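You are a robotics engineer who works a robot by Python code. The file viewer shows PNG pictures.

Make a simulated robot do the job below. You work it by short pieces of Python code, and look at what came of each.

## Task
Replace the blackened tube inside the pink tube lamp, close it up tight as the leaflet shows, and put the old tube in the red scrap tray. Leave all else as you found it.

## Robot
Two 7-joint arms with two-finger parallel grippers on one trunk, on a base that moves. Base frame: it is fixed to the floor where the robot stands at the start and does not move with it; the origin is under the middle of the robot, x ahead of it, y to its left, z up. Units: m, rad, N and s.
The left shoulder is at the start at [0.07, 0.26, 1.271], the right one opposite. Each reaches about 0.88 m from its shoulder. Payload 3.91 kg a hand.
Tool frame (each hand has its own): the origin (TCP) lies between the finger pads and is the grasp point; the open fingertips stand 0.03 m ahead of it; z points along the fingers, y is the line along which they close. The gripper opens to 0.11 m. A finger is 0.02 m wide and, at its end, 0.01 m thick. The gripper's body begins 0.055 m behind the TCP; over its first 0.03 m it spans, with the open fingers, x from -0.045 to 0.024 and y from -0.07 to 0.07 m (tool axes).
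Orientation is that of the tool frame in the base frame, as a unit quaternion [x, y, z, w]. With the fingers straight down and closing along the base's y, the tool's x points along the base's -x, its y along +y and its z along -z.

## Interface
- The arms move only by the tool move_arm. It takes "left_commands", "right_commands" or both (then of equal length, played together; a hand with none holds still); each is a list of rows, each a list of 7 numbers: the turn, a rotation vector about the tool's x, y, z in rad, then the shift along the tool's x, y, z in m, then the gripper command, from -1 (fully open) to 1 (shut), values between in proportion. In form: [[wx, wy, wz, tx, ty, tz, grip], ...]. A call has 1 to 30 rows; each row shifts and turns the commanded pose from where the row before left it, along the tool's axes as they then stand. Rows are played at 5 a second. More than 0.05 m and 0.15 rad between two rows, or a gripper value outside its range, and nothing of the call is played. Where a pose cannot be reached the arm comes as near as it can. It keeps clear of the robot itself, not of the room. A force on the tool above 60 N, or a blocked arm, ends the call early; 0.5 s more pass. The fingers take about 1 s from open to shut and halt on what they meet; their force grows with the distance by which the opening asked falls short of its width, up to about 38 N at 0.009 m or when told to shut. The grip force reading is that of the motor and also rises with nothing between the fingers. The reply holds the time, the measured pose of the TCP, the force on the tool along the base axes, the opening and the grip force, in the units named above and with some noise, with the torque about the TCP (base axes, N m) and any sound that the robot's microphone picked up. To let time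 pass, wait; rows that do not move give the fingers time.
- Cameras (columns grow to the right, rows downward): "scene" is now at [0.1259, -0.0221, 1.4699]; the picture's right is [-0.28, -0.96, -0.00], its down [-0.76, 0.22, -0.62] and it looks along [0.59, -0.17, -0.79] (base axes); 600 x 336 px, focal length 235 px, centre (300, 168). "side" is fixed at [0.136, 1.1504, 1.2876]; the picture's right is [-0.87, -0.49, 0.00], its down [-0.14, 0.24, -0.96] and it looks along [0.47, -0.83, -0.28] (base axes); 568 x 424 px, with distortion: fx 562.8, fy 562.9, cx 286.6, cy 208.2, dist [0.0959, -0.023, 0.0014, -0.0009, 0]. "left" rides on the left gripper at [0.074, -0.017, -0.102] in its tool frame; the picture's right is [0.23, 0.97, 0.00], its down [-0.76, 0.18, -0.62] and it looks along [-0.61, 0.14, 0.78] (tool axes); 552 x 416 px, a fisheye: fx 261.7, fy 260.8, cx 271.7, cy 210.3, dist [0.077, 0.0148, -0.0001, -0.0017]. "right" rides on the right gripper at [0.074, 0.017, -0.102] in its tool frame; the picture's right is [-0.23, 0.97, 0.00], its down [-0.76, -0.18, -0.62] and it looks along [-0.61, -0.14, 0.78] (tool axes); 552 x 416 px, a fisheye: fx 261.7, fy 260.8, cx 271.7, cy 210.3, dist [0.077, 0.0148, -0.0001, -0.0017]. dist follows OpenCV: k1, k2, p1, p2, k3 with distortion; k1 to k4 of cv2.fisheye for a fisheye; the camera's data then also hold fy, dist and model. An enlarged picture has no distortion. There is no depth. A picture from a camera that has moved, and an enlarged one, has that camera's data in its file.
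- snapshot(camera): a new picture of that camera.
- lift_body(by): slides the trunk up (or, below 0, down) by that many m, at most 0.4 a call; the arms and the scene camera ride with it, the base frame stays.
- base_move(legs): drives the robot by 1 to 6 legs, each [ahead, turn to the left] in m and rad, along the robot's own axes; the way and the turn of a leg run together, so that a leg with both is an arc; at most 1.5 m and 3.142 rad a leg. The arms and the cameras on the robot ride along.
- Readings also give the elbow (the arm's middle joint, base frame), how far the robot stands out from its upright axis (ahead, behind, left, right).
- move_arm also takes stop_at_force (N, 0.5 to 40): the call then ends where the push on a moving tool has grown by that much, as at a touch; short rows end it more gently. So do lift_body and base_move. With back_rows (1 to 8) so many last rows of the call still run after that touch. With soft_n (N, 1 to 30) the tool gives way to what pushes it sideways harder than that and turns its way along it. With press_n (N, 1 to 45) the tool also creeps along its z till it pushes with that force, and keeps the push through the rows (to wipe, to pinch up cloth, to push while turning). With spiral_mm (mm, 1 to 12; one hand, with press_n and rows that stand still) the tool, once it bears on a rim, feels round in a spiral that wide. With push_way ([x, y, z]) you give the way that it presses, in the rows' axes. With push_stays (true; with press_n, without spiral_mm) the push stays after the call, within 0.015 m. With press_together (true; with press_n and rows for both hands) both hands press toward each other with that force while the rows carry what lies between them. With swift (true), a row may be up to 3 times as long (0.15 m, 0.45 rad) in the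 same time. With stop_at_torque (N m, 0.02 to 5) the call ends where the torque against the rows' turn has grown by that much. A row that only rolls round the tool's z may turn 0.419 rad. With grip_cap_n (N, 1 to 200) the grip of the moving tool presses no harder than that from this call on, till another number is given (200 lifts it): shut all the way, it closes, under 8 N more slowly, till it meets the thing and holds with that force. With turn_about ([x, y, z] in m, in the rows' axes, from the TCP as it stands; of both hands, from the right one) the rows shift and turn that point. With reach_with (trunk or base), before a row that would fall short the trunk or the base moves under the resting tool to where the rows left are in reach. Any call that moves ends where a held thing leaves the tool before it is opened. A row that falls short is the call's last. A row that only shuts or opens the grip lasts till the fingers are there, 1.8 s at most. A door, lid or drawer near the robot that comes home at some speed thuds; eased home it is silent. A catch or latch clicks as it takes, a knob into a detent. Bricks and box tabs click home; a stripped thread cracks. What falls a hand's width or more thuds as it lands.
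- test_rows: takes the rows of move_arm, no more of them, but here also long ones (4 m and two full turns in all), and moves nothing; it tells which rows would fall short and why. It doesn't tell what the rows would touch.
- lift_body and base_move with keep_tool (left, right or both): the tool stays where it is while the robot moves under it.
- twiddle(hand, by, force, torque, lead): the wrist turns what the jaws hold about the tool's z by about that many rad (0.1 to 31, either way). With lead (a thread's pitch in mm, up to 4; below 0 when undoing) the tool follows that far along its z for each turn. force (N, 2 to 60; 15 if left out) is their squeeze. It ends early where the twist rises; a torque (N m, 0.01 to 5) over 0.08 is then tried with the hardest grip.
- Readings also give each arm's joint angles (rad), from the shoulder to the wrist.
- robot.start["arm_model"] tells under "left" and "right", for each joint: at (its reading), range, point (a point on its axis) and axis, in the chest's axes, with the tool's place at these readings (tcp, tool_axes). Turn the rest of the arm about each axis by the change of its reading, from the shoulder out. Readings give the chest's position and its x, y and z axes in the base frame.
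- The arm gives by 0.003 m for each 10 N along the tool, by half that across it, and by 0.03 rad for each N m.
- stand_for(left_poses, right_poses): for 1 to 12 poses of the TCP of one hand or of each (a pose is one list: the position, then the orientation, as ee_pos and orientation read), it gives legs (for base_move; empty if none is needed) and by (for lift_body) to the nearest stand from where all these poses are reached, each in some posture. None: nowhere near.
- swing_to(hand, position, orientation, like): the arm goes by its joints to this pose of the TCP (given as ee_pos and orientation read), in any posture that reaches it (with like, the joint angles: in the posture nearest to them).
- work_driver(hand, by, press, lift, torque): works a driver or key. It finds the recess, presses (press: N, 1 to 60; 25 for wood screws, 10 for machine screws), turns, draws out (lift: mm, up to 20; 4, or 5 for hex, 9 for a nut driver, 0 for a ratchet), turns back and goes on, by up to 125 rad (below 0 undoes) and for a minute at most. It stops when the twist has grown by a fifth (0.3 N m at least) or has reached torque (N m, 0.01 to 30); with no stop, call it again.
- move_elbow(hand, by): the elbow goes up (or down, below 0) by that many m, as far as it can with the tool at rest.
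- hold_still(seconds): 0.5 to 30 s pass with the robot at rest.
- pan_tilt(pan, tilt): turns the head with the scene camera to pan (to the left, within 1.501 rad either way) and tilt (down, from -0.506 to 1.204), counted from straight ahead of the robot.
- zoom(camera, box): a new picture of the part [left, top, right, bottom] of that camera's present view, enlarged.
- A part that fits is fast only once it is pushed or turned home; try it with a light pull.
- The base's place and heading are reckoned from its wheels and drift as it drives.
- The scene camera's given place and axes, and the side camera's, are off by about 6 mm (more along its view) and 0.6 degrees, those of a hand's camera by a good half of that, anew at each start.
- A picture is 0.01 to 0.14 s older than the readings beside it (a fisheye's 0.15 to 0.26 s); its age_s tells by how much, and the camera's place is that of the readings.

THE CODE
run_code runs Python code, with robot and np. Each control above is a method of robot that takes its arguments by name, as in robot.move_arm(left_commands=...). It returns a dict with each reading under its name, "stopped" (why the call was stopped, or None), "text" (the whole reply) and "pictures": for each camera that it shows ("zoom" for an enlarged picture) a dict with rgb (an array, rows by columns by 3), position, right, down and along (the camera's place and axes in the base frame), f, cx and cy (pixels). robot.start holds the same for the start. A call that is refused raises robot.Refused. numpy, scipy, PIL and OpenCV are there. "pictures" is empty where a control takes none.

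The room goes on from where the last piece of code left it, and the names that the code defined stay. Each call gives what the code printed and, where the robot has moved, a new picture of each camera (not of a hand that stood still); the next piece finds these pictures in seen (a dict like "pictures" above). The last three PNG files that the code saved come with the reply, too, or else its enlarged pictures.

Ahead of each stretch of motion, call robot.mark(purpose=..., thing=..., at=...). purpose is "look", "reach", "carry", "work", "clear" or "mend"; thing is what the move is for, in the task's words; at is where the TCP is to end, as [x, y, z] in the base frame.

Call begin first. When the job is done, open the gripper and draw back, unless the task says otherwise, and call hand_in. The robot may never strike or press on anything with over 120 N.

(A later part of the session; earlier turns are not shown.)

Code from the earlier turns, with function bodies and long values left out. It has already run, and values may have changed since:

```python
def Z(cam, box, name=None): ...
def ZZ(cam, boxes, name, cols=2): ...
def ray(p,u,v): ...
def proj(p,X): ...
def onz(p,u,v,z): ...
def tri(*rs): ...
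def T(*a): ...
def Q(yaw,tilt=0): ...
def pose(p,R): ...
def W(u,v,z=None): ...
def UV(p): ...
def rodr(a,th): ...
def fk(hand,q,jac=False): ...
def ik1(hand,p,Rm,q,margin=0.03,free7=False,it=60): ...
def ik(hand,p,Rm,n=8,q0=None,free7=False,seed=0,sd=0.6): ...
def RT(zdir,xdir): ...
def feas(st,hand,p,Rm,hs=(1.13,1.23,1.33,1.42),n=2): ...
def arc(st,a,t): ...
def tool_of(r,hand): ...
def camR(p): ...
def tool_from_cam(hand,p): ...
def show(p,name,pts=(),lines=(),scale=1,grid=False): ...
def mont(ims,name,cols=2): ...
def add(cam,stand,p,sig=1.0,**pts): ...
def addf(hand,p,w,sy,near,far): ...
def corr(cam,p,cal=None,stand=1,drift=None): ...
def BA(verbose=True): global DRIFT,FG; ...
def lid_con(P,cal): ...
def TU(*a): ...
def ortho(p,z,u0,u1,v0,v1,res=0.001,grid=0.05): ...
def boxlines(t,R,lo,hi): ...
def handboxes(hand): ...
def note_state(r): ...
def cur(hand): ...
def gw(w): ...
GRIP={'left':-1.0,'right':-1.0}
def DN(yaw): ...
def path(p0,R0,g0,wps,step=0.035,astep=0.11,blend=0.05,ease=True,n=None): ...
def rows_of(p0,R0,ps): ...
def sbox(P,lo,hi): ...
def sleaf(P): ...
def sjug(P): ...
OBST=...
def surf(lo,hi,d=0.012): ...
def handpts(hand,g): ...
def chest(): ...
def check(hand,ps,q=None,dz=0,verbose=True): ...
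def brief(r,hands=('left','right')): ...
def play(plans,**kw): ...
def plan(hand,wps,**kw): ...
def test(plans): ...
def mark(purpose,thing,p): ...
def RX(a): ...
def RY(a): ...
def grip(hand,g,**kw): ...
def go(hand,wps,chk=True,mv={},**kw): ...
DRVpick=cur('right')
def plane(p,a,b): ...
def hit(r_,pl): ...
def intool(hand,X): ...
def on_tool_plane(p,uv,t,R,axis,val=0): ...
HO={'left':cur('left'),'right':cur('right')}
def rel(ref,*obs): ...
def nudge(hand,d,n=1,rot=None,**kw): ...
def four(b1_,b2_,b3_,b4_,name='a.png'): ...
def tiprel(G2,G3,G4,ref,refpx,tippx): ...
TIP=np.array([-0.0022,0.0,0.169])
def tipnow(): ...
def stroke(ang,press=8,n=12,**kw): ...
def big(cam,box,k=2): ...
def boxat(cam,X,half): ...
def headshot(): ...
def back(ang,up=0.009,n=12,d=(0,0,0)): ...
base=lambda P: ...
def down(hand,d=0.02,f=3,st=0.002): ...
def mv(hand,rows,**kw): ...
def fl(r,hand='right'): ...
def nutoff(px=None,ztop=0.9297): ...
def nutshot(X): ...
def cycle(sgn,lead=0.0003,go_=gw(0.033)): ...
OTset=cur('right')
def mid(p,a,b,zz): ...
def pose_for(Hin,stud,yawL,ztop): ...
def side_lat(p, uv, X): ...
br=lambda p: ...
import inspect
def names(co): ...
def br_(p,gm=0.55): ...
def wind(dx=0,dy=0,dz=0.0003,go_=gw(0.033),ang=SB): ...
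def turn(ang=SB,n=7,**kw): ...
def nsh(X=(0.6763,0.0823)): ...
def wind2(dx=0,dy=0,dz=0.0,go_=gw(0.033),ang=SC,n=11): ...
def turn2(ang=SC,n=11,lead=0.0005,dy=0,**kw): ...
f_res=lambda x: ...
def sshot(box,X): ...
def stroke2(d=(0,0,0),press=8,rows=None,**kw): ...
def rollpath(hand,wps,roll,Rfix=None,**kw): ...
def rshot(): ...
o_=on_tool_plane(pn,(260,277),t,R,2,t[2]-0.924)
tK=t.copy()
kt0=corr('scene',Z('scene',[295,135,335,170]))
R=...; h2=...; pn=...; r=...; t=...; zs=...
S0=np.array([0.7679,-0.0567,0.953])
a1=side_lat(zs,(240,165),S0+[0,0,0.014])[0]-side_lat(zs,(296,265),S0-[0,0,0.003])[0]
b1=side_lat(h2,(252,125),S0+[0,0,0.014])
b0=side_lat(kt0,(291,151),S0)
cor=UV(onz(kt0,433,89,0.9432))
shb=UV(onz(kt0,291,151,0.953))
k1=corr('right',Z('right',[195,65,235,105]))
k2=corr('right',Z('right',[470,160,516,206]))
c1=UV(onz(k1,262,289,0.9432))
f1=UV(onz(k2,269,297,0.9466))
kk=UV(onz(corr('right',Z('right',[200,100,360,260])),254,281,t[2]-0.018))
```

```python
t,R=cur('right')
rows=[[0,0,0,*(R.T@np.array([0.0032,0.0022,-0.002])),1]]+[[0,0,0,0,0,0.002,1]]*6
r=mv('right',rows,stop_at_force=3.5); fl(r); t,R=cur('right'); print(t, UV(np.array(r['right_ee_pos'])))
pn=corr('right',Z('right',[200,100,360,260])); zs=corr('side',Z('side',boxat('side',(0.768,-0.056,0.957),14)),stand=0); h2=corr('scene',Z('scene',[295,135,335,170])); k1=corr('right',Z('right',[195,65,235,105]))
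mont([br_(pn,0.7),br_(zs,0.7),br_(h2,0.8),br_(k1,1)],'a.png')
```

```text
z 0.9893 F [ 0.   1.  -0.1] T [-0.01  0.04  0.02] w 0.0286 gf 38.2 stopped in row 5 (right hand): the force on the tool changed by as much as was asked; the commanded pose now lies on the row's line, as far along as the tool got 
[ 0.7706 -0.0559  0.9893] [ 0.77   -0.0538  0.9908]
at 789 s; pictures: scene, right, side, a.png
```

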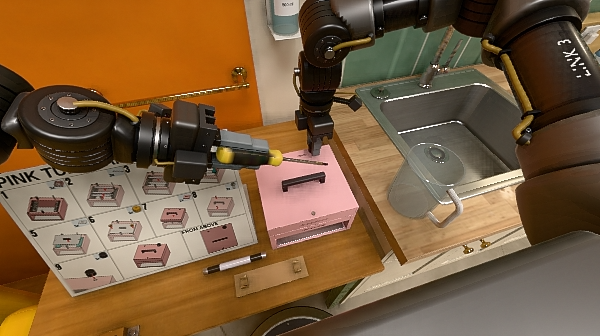

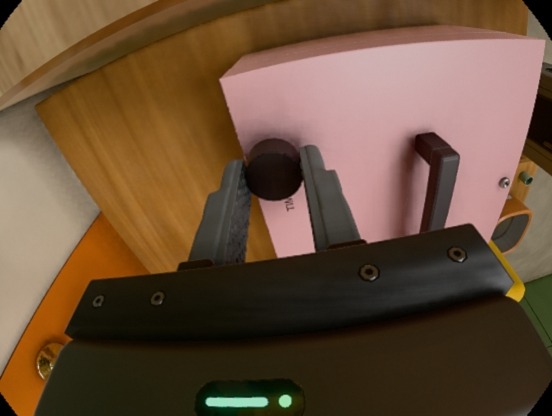

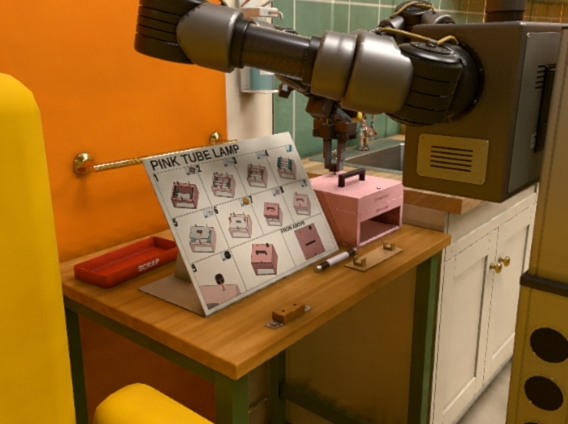

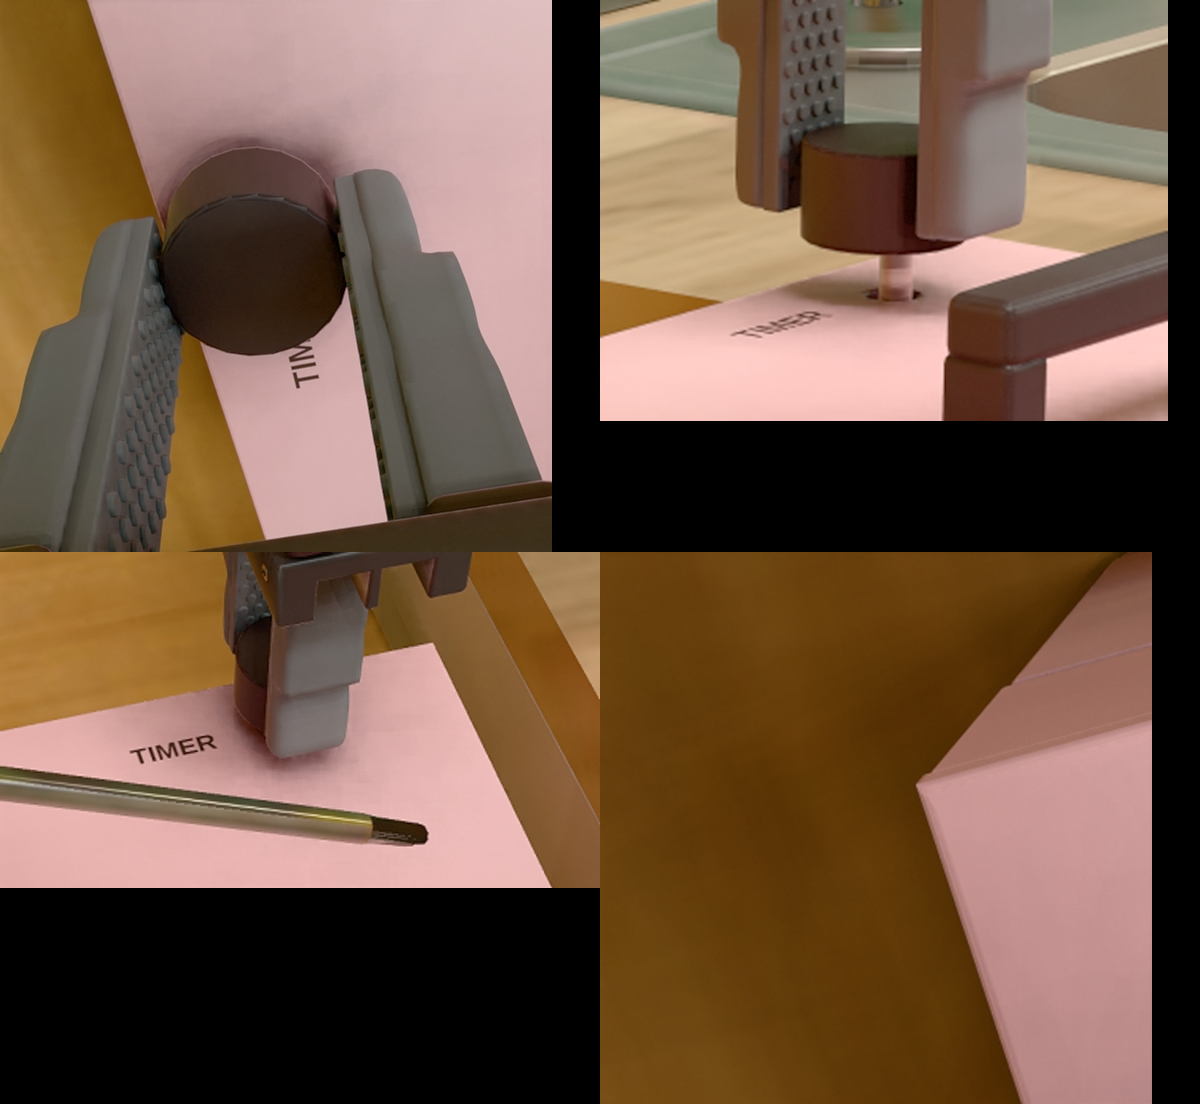

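```python
a1=side_lat(zs,(201.5,195),S0+[0,0,0.008])[0]-side_lat(zs,(296,275),S0-[0,0,0.005])[0]+0.0145
b1=side_lat(h2,(234.5,128),S0+[0,0,0.008])[0]-b0[0]+0.0145
print(a1,b1,np.linalg.solve([[-0.83,-0.56],[-0.35,-0.94]],[a1,b1]))
c1=UV(onz(k1,316,234,0.9432)); kk=UV(onz(pn,254,281,t[2]-0.018)); print(kk-c1-(shb-cor))
```

```text
-0.0026 -0.0014000000000000002 [0.0028 0.0004]
[0.0019 0.0002 0.0183]
at 789 s; pictures: none, as the robot has not moved
```

```python
t,R=cur('right'); d_=R.T@np.array([-0.0021,-0.0003,0])
rows=[[0,0,0,d_[0]/3,d_[1]/3,0,1]]*3+[[0,0,0,0,0,0,1]]*4
r=mv('right',rows,press_n=3); fl(r); t,R=cur('right'); print(t, UV(np.array(r['right_ee_pos'])),r['time'])
pn=corr('right',Z('right',[200,100,360,260])); zs=corr('side',Z('side',boxat('side',(0.768,-0.056,0.957),14)),stand=0); h2=corr('scene',Z('scene',[295,135,335,170])); k1=corr('right',Z('right',[195,65,235,105]))
mont([br_(pn,0.7),br_(zs,0.7),br_(h2,0.8),br_(k1,1)],'a.png')
```

```text
z 0.9856 F [-0.6 -0.1  0.6] T [-0.02  0.03 -0.01] w 0.0286 gf 38.2 None 
[ 0.7692 -0.0556  0.9856] [ 0.7683 -0.0542  0.9879] 790.8
at 791 s; pictures: scene, right, side, a.png
```

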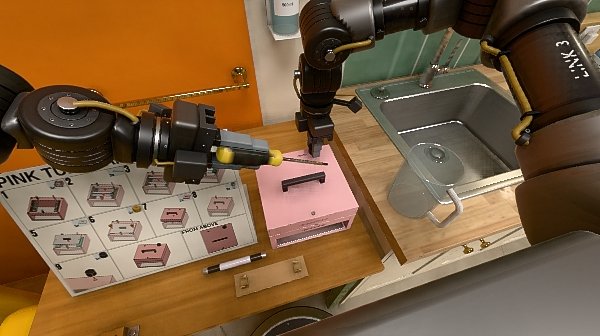

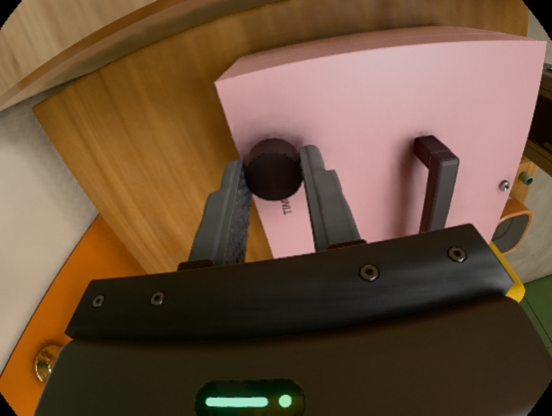

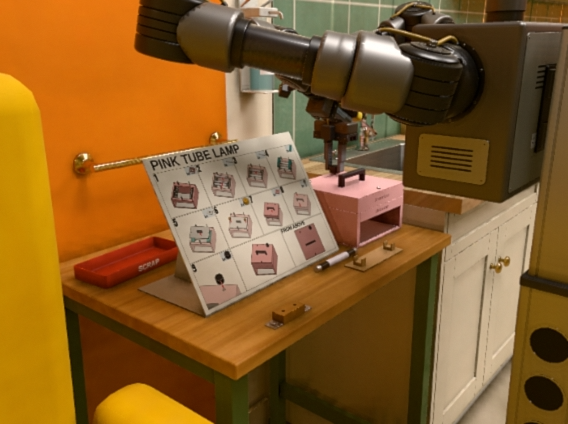

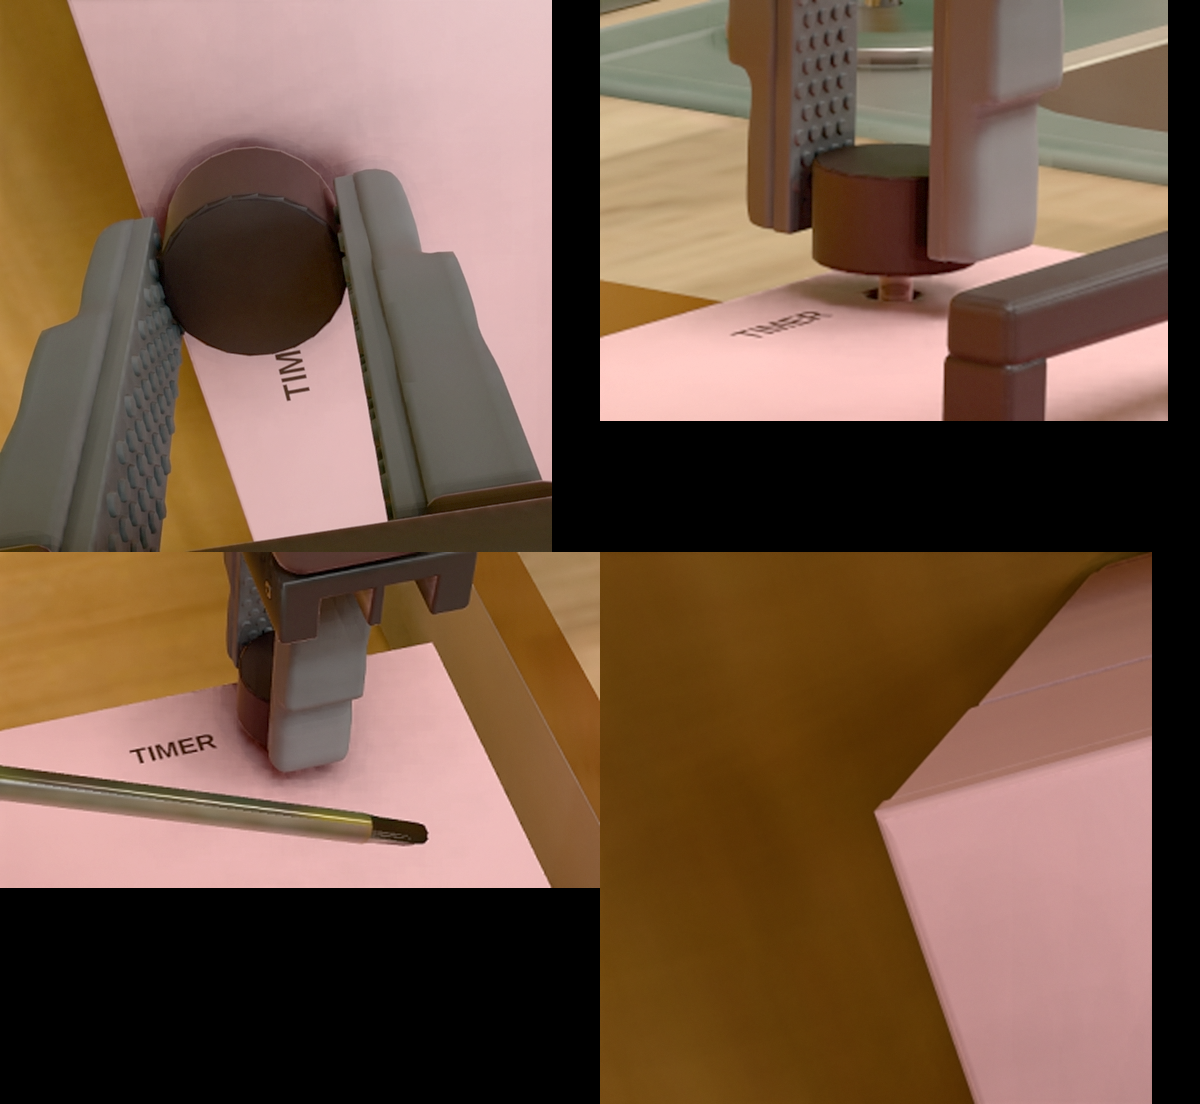

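```python
mark('work','timer knob',(0.768,-0.056,0.979))
r=mv('right',[[0,0,0,0,0,0.002,1]]*2+[[0,0,0,0,0,0,1]]*7,press_n=18); brief(r,['right']); t,R=cur('right'); print(t)
pn=corr('right',Z('right',[200,100,360,260])); zs=corr('side',Z('side',boxat('side',(0.768,-0.056,0.957),14)),stand=0)
mont([br_(pn,0.7),br_(zs,0.7)],'a.png'); zsA=zs
```

```text
t 792.7 stopped None chest z 1.2245
  right [ 0.7672 -0.0551  0.9814] F [ 0.8 -1.9 17.1] T [-0.05 -0.01 -0.02] w 0.0286 gf 38.2 q [1.871, 0.387, -1.984, 1.82, -1.216, 0.194, 1.429]
  > left_mean force: [0.15, -0.29, -0.75]
  > right_mean force: [-0.57, -2.84, 18.95]
  > right joints allow a turn about the tool's z of: [1.571, -4.538]
  > heard: snap
  > stops so far: 1
[ 0.769  -0.0553  0.9798]
at 793 s; pictures: scene, right, side, a.png
```

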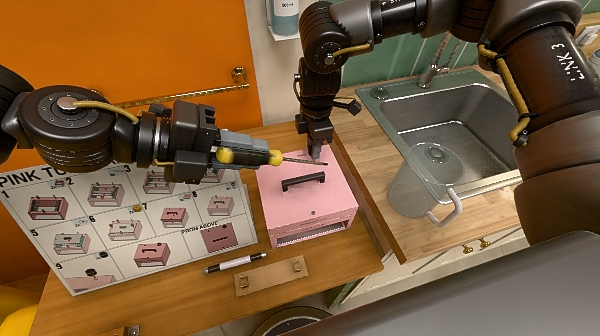

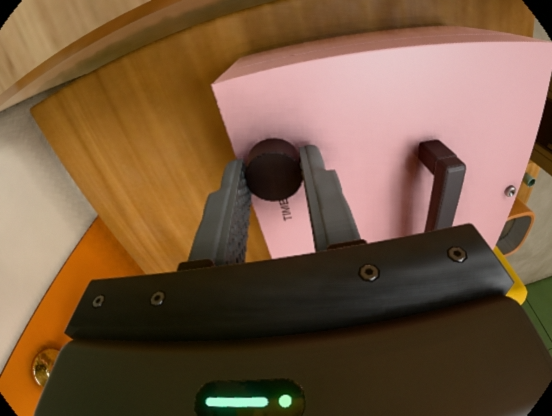

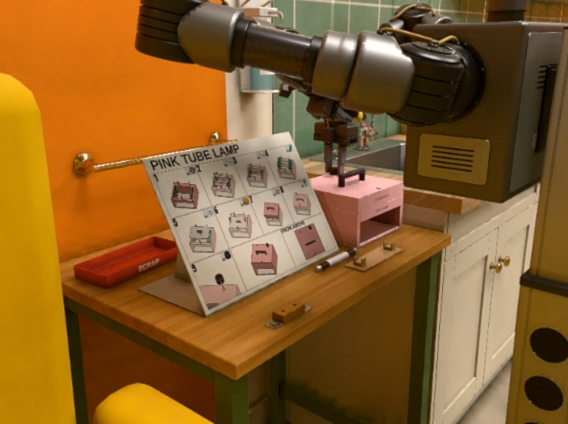

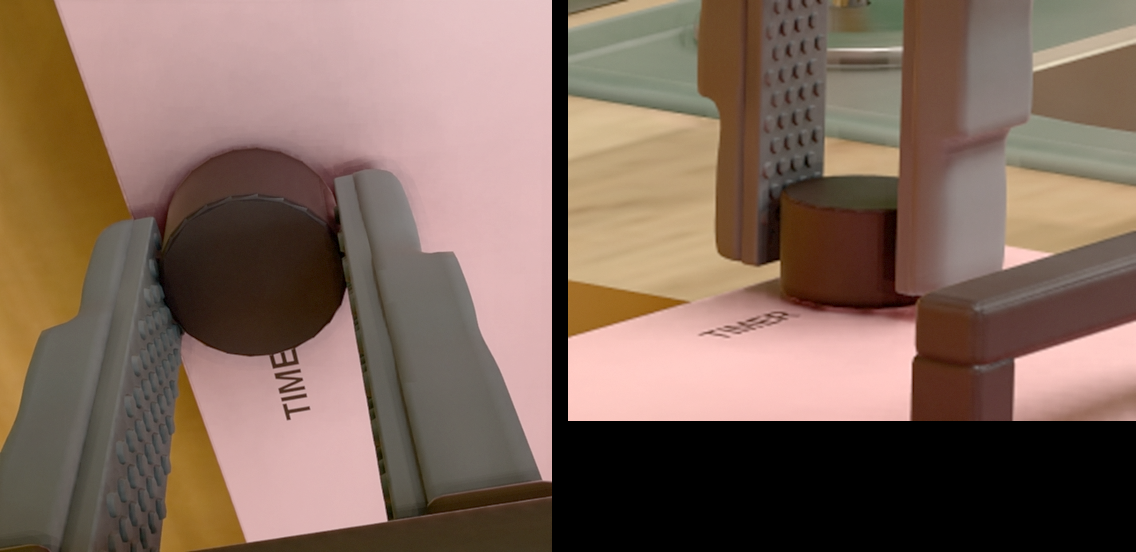

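```python
def fz(r,h='right'):
    m=r.get(h+'_mean force'); return (m if m is not None else r[h+'_ft_force'])[2]
f0=fz(r); 
r=mv('right',[[0,0,0,0,0,-0.0025,1],[0,0,0,0,0,-0.002,1],[0,0,0,0,0,0,1],[0,0,0,0,0,0,1],[0,0,0,0,0,0,1]]); fl(r); f1=fz(r)
dz_=min(0.003,max(0.0,(f1+3.0)*0.0045/max(f0-f1,10)))
print(f0,f1,dz_)
r=mv('right',[[0,0,0,0,0,-dz_,1],[0,0,0,0,0,0,1],[0,0,0,0,0,0,1],[0,0,0,0,0,0,1]]); fl(r)
zs=corr('side',Z('side',boxat('side',(0.768,-0.056,0.957),14)),stand=0)
mont([br_(zsA,0.7),br_(zs,0.7)],'a.png')
```

```text
z 0.9798 F [-0.8 -1.4  7.7] T [-0.01 -0.05 -0.01] w 0.0286 gf 37.7 None 
18.95 7.67 0.003
z 0.9798 F [-1.2  0.1 -0.1] T [ 0.05 -0.1   0.  ] w 0.0286 gf 38.2 None
at 795 s; pictures: scene, side, a.png
```

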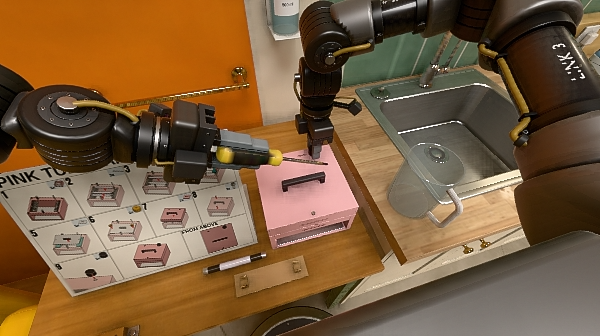

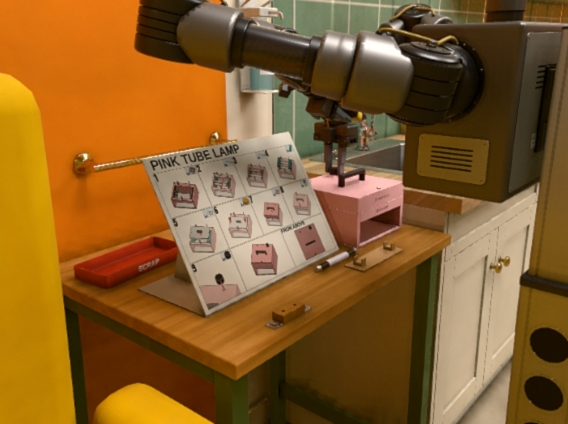

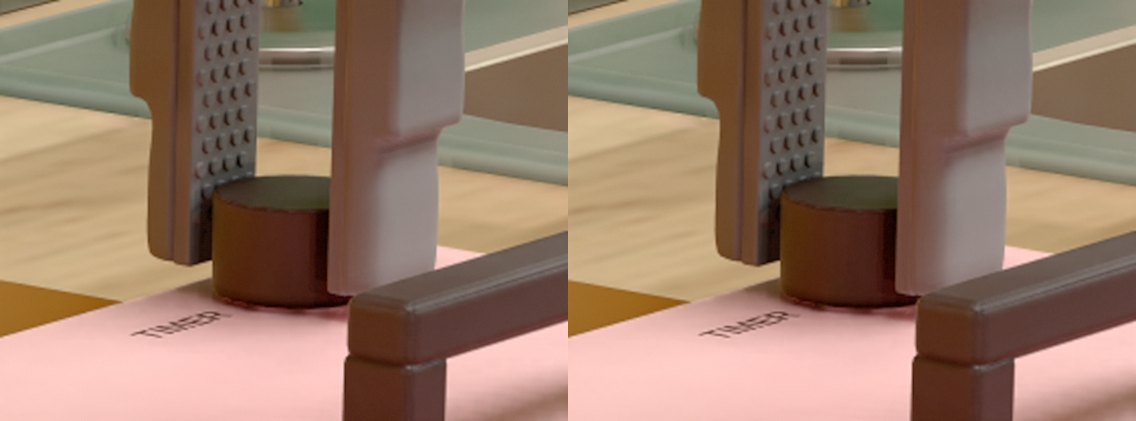

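```python
r=mv('right',[[0,0,0,0,0,-0.0012,1],[0,0,0,0,0,0,1],[0,0,0,0,0,0,1],[0,0,0,0,0,0,1]]); fl(r)
zs=corr('side',Z('side',boxat('side',(0.768,-0.056,0.957),14)),stand=0)
mont([br_(zsA,0.7),br_(zs,0.7)],'a.png')
d1=corr('scene',Z('scene',[190,120,340,200],'b.png'))
print(DRVpick)
```

```text
z 0.9798 F [-1.8  0.2 -2.8] T [ 0.02 -0.1   0.  ] w 0.0286 gf 38.1 None 
(array([0.8633, 0.201 , 0.8521]), array([[-0.0012, -1.    , -0.002 ],
       [-0.8652,  0.    ,  0.5015],
       [-0.5015,  0.0023, -0.8652]]))
at 796 s; pictures: scene, side, a.png, b.png
```

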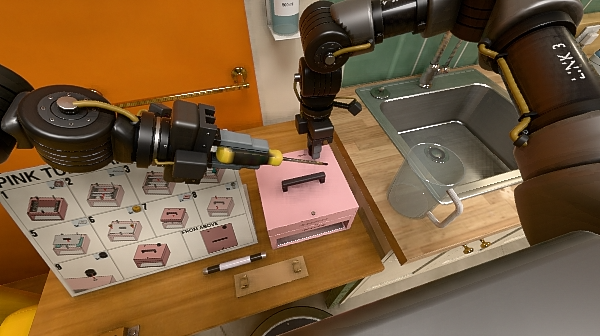

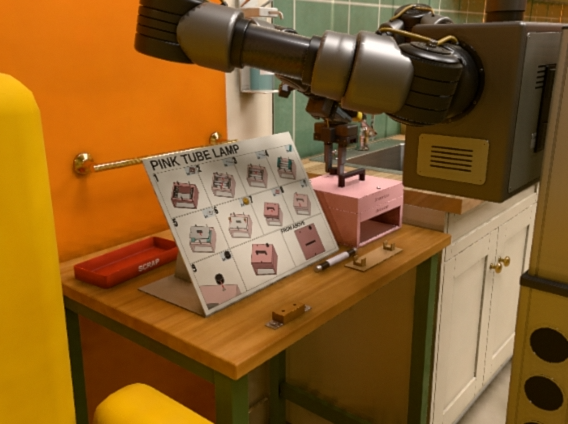

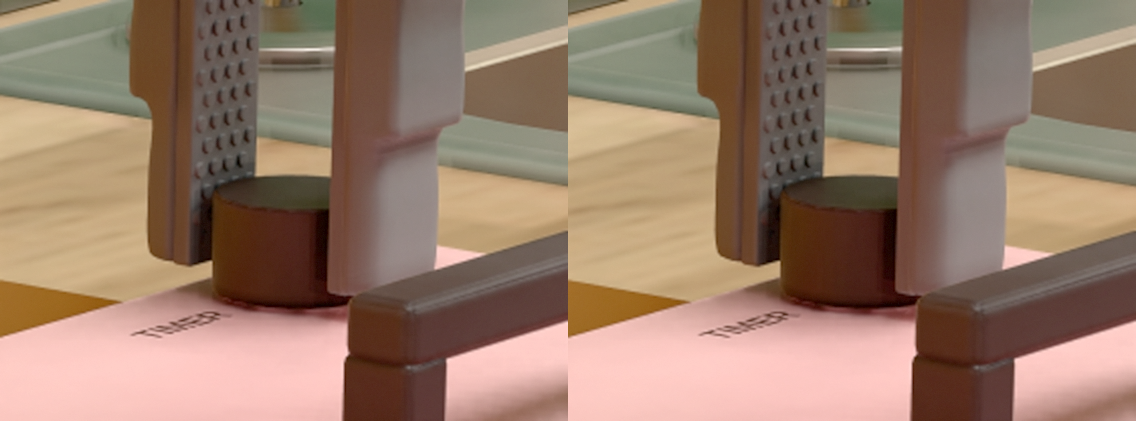

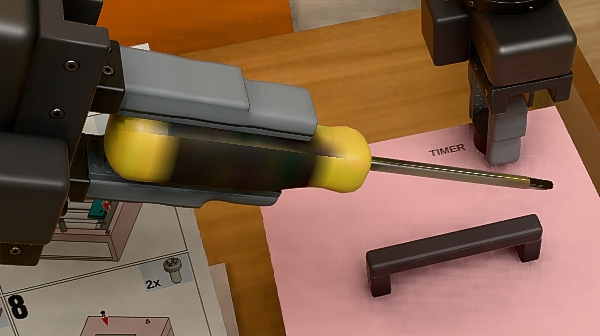

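```python
tl,Rl_=cur('left'); drvA=tl+Rl_@np.array([-0.0022,0,-0.04]); drvB=tl+Rl_@np.array([-0.0022,0,0.065]); drvT=tl+Rl_@TIP
def segd(P,a,b):
    u_=np.clip((P-a)@(b-a)/((b-a)@(b-a)),0,1); return np.linalg.norm(P-(a+u_[:,None]*(b-a)),axis=1)
def drvclear(ps):
    fL,bL,cL=handpts('left',gw(0.0285)); LPp=np.vstack([fL,bL,cL])@Rl_.T+tl; out=[]
    for p_,R_,g_ in ps:
        P=np.vstack(handpts('right',g_))@R_.T+p_
        out.append((round(float((segd(P,drvA,drvB)-0.015).min()),3),round(float(segd(P,drvB,drvT).min()-0.003),3),round(float(np.linalg.norm(P[:,None]-LPp[None],axis=2).min()),3)))
    return out
HRR=RX(55)@DN(90); HRp=HO['right'][0]+(tl-HO['left'][0])*0.5; HRp[0]=0.6300; print(tl,HRp)
t,R=cur('right')
GRIP['right']=gw(0.042)
wps=[((t[0],t[1],1.05),None,gw(0.046),0.03),((0.735,-0.035,1.17),RX(35)@DN(90),gw(0.05),0.05),(HRp-0.06*HRR[:,2],HRR,None,0.025),(HRp,HRR)]
pl=plan('right',wps,step=0.03,astep=0.1); check('right',pl[2]); print(drvclear(pl[2])); test({'right':pl})
GRIP['right']=1
```

```text
[0.6305 0.1123 1.1504] [0.63   0.058  1.1445]
right 16 rows; ik fails [] q end [ 1.78  0.81 -1.53  2.42 -0.62  0.1   1.79] elbow [ 0.603 -0.395  1.285] near {('lamp', 'finger'): (0.015, 0), ('posts', 'finger'): (0.018, 0)}
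[(0.104, 0.076, 0.139), (0.101, 0.076, 0.131), (0.101, 0.078, 0.125), (0.099, 0.084, 0.125), (0.101, 0.092, 0.123), (0.106, 0.087, 0.123), (0.101, 0.083, 0.126), (0.09, 0.081, 0.117), (0.078, 0.076, 0.101), (0.065, 0.067, 0.083), (0.049, 0.053, 0.064), (0.038, 0.044, 0.051), (0.029, 0.04, 0.037), (0.015, 0.027, 0.019), (0.009, 0.024, 0.016), (0.009, 0.024, 0.016)]
every row is in reach
at 796 s; pictures: scene, side
```

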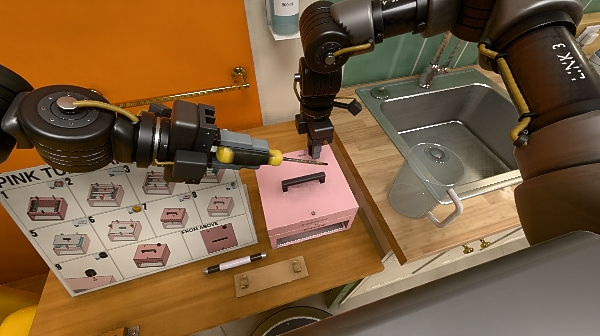

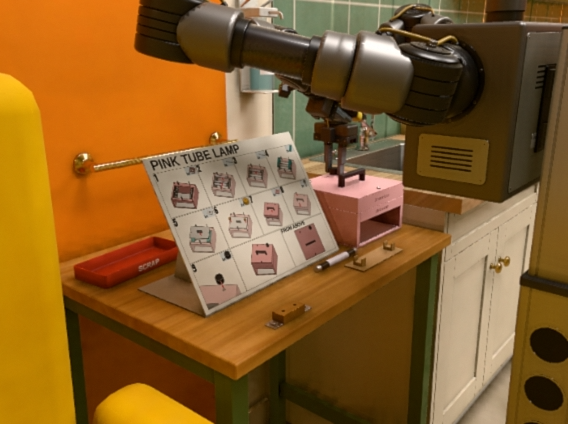

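```python
mark('clear','timer knob',(0.769,-0.055,1.04))
r=mv('right',[[0,0,0,0,0,0.001,gw(0.042)]]); fl(r)
t,R=cur('right'); wps[0]=((t[0],t[1],1.05),None,gw(0.046),0.03)
pl=plan('right',wps,step=0.03,astep=0.1)
mark('reach','screwdriver',HRp)
r=play({'right':pl}); print(cur('right'),cur('left'))
d1=corr('scene',Z('scene',[200,110,340,200])); d2=corr('right',Z('right',[170,80,390,290])); d3=corr('left',Z('left',[170,60,390,270])); d4=corr('side',Z('side',boxat('side',(0.68,0,0.94),44)),stand=0)
mont([br_(x,0.8) for x in (d1,d2,d3,d4)],'a.png')
```

```text
z 0.9794 F [ 0.6 -0.4  0.3] T [-0.01  0.01  0.  ] w 0.0416 gf 0.1 None 
t 800.2 stopped None chest z 1.2177
  right [0.6296 0.0573 1.1453] F [ 0.2 -0.2  0. ] T [ 0.01 -0.03 -0.01] w 0.05 gf 0.1 q [1.81, 0.808, -1.534, 2.412, -0.618, 0.131, 1.806]
  > right joints allow a turn about the tool's z of: [1.222, -4.712]
  > stops so far: 1
(array([0.6283, 0.057 , 1.1448]), array([[ 0.0025, -1.    , -0.0075],
       [-0.5737, -0.0076,  0.8191],
       [-0.8191,  0.0023, -0.5737]])) (array([0.6303, 0.1122, 1.1502]), array([[ 0.9999, -0.0034,  0.01  ],
       [ 0.0072, -0.4759, -0.8795],
       [ 0.0078,  0.8795, -0.4758]]))
at 800 s; pictures: scene, right, side, a.png
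```

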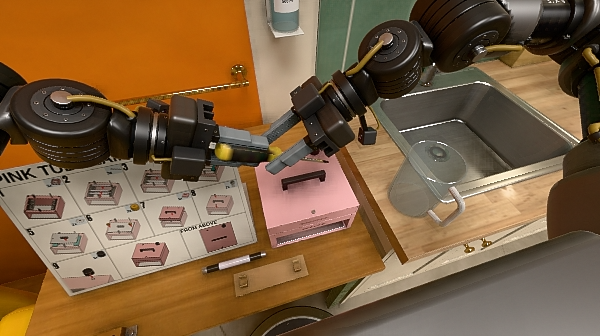

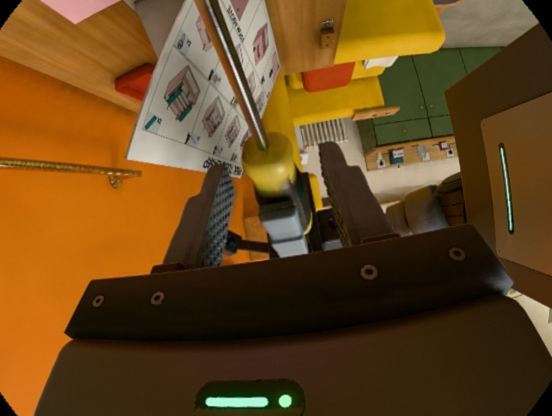

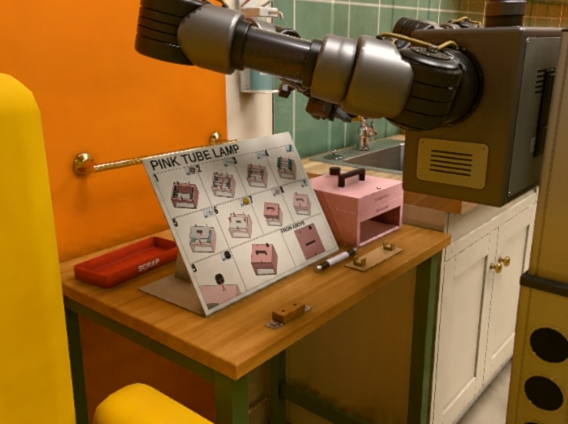

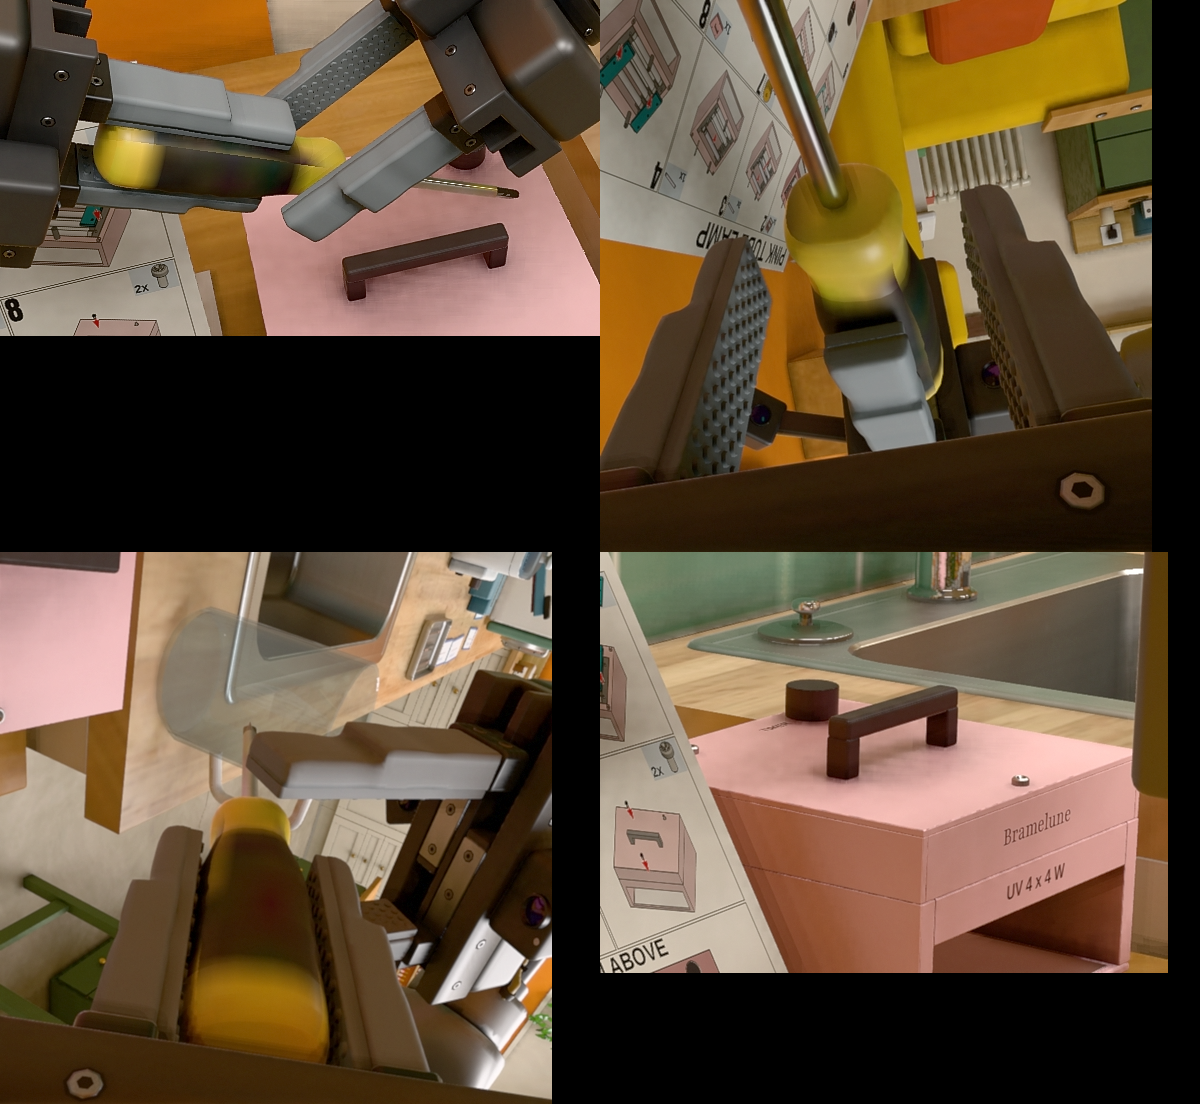

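```python
t,R=cur('right'); tl,Rl_=cur('left')
Xe=tl+Rl_@np.array([-0.0022,0,0.066]); xe=R.T@(Xe-t); print(xe)
yo=on_tool_plane(d2,(232,198),t,R,2,xe[2]); print(yo)
r=mv('right',[[0,0,0,0,float(np.clip(yo[1],-0.002,0.002)),0.001,gw(0.036)],[0,0,0,0,0,0,1]]); brief(r)
d1=corr('scene',Z('scene',[200,110,340,200])); d2=corr('right',Z('right',[170,80,390,290])); d3=corr('left',Z('left',[170,60,390,270]))
mont([br_(x,0.8) for x in (d1,d2,d3)],'a.png')
```

```text
[ 0.0229 -0.0005  0.0125]
[ 0.0216 -0.0007  0.0125]
t 801.2 stopped None chest z 1.2177
  left [0.6326 0.111  1.1502] F [ 1.8  0.7 -0.4] T [0.   0.03 0.09] w 0.0285 gf 38.1 q [1.861, 0.639, -1.714, 2.374, -0.374, -0.063, 0.236]
  right [0.6309 0.0583 1.1447] F [-1.7 -1.1 -0.1] T [ 0.02 -0.06  0.05] w 0.0277 gf 38.1 q [1.805, 0.806, -1.534, 2.409, -0.618, 0.129, 1.799]
  > right joints allow a turn about the tool's z of: [1.222, -4.712]
  > stops so far: 1
at 801 s; pictures: scene, right, side, a.png
```

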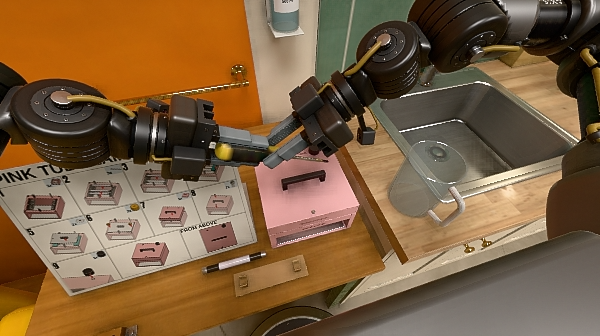

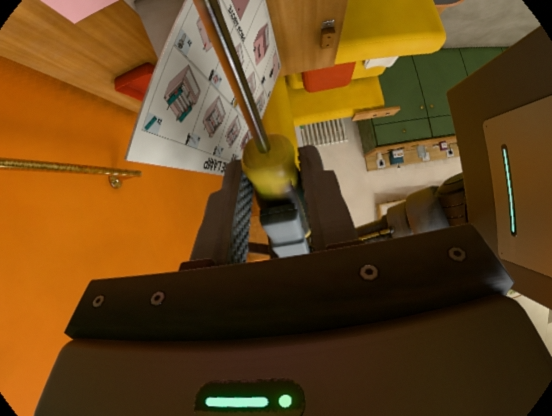

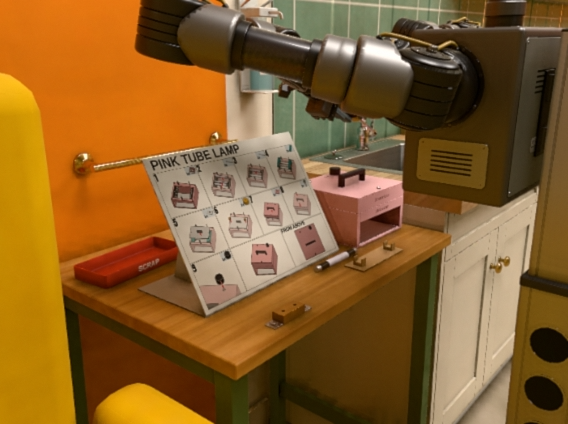

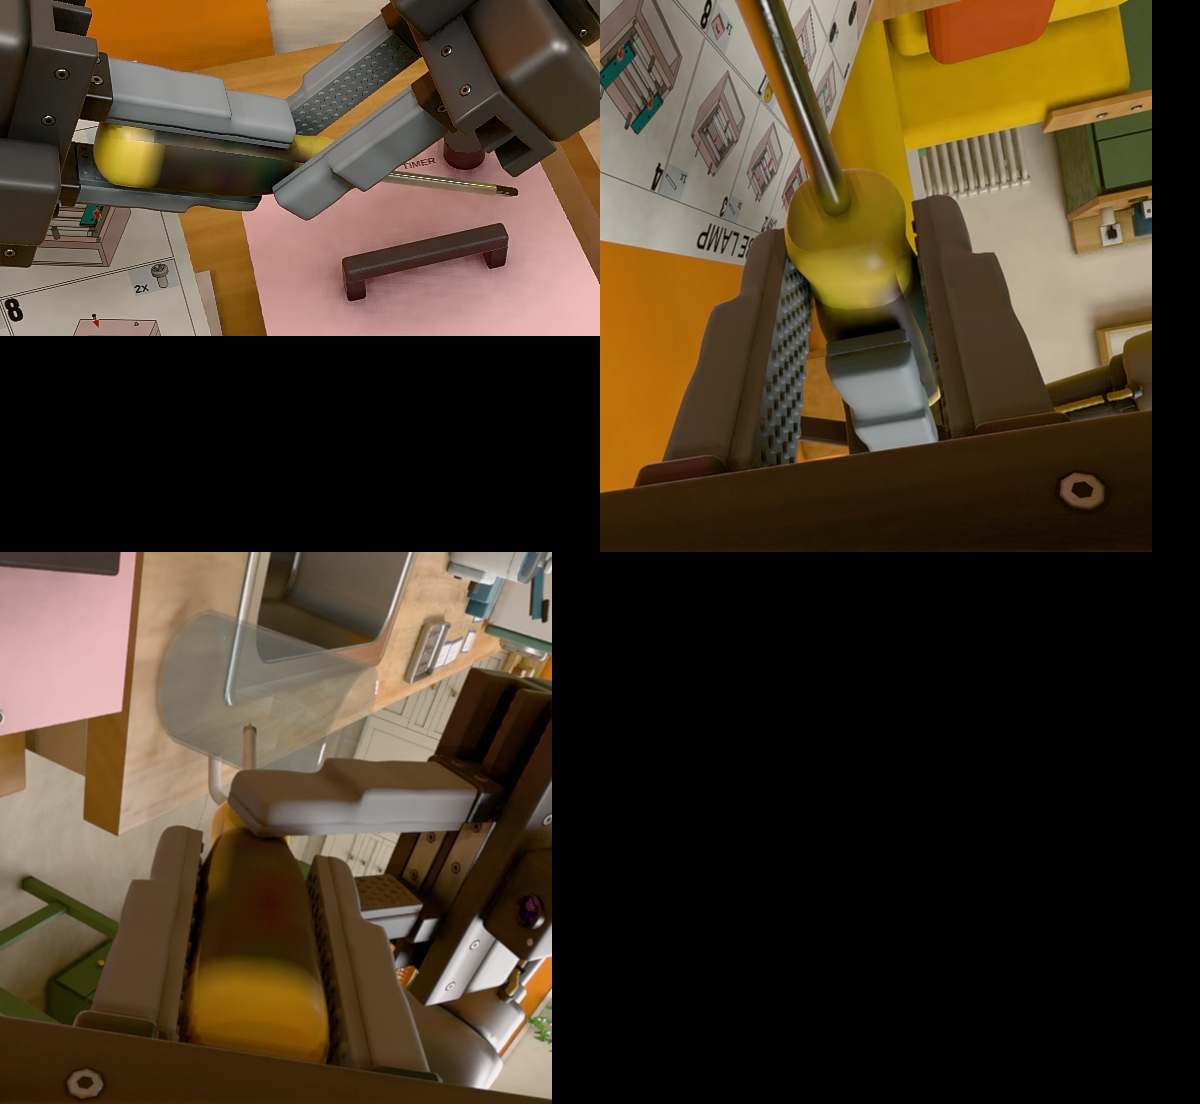

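```python
print('OTset',OTset)
ot=corr('scene',Z('scene',[190,235,320,305])); os_=corr('side',Z('side',boxat('side',(0.57,0.19,0.83),42)),stand=0); tr_=corr('side',Z('side',[60,215,200,305]),stand=0)
mont([br_(x,0.8) for x in (ot,os_,tr_)],'a.png')
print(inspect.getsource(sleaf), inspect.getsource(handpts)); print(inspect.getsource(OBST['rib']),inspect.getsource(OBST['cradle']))
```

```text
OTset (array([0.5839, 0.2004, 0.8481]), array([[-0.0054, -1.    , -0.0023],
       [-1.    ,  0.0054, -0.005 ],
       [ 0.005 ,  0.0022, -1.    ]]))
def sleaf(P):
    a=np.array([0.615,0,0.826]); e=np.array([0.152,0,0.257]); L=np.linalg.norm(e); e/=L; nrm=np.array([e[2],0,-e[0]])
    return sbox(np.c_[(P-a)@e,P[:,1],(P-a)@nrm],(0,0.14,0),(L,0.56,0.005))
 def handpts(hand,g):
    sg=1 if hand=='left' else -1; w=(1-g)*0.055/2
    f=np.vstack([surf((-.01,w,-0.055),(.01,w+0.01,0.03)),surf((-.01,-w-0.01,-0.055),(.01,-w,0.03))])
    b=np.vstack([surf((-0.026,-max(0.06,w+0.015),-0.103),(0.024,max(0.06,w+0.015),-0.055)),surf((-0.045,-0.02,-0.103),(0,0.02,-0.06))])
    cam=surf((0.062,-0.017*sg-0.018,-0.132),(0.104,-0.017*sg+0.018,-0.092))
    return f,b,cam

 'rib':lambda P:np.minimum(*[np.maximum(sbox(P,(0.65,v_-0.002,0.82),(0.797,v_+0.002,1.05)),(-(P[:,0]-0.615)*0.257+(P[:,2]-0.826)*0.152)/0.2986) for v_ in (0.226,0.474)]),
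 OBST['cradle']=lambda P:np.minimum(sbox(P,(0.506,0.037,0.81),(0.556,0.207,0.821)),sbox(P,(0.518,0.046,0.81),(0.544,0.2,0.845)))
at 801 s; pictures: a.png
```

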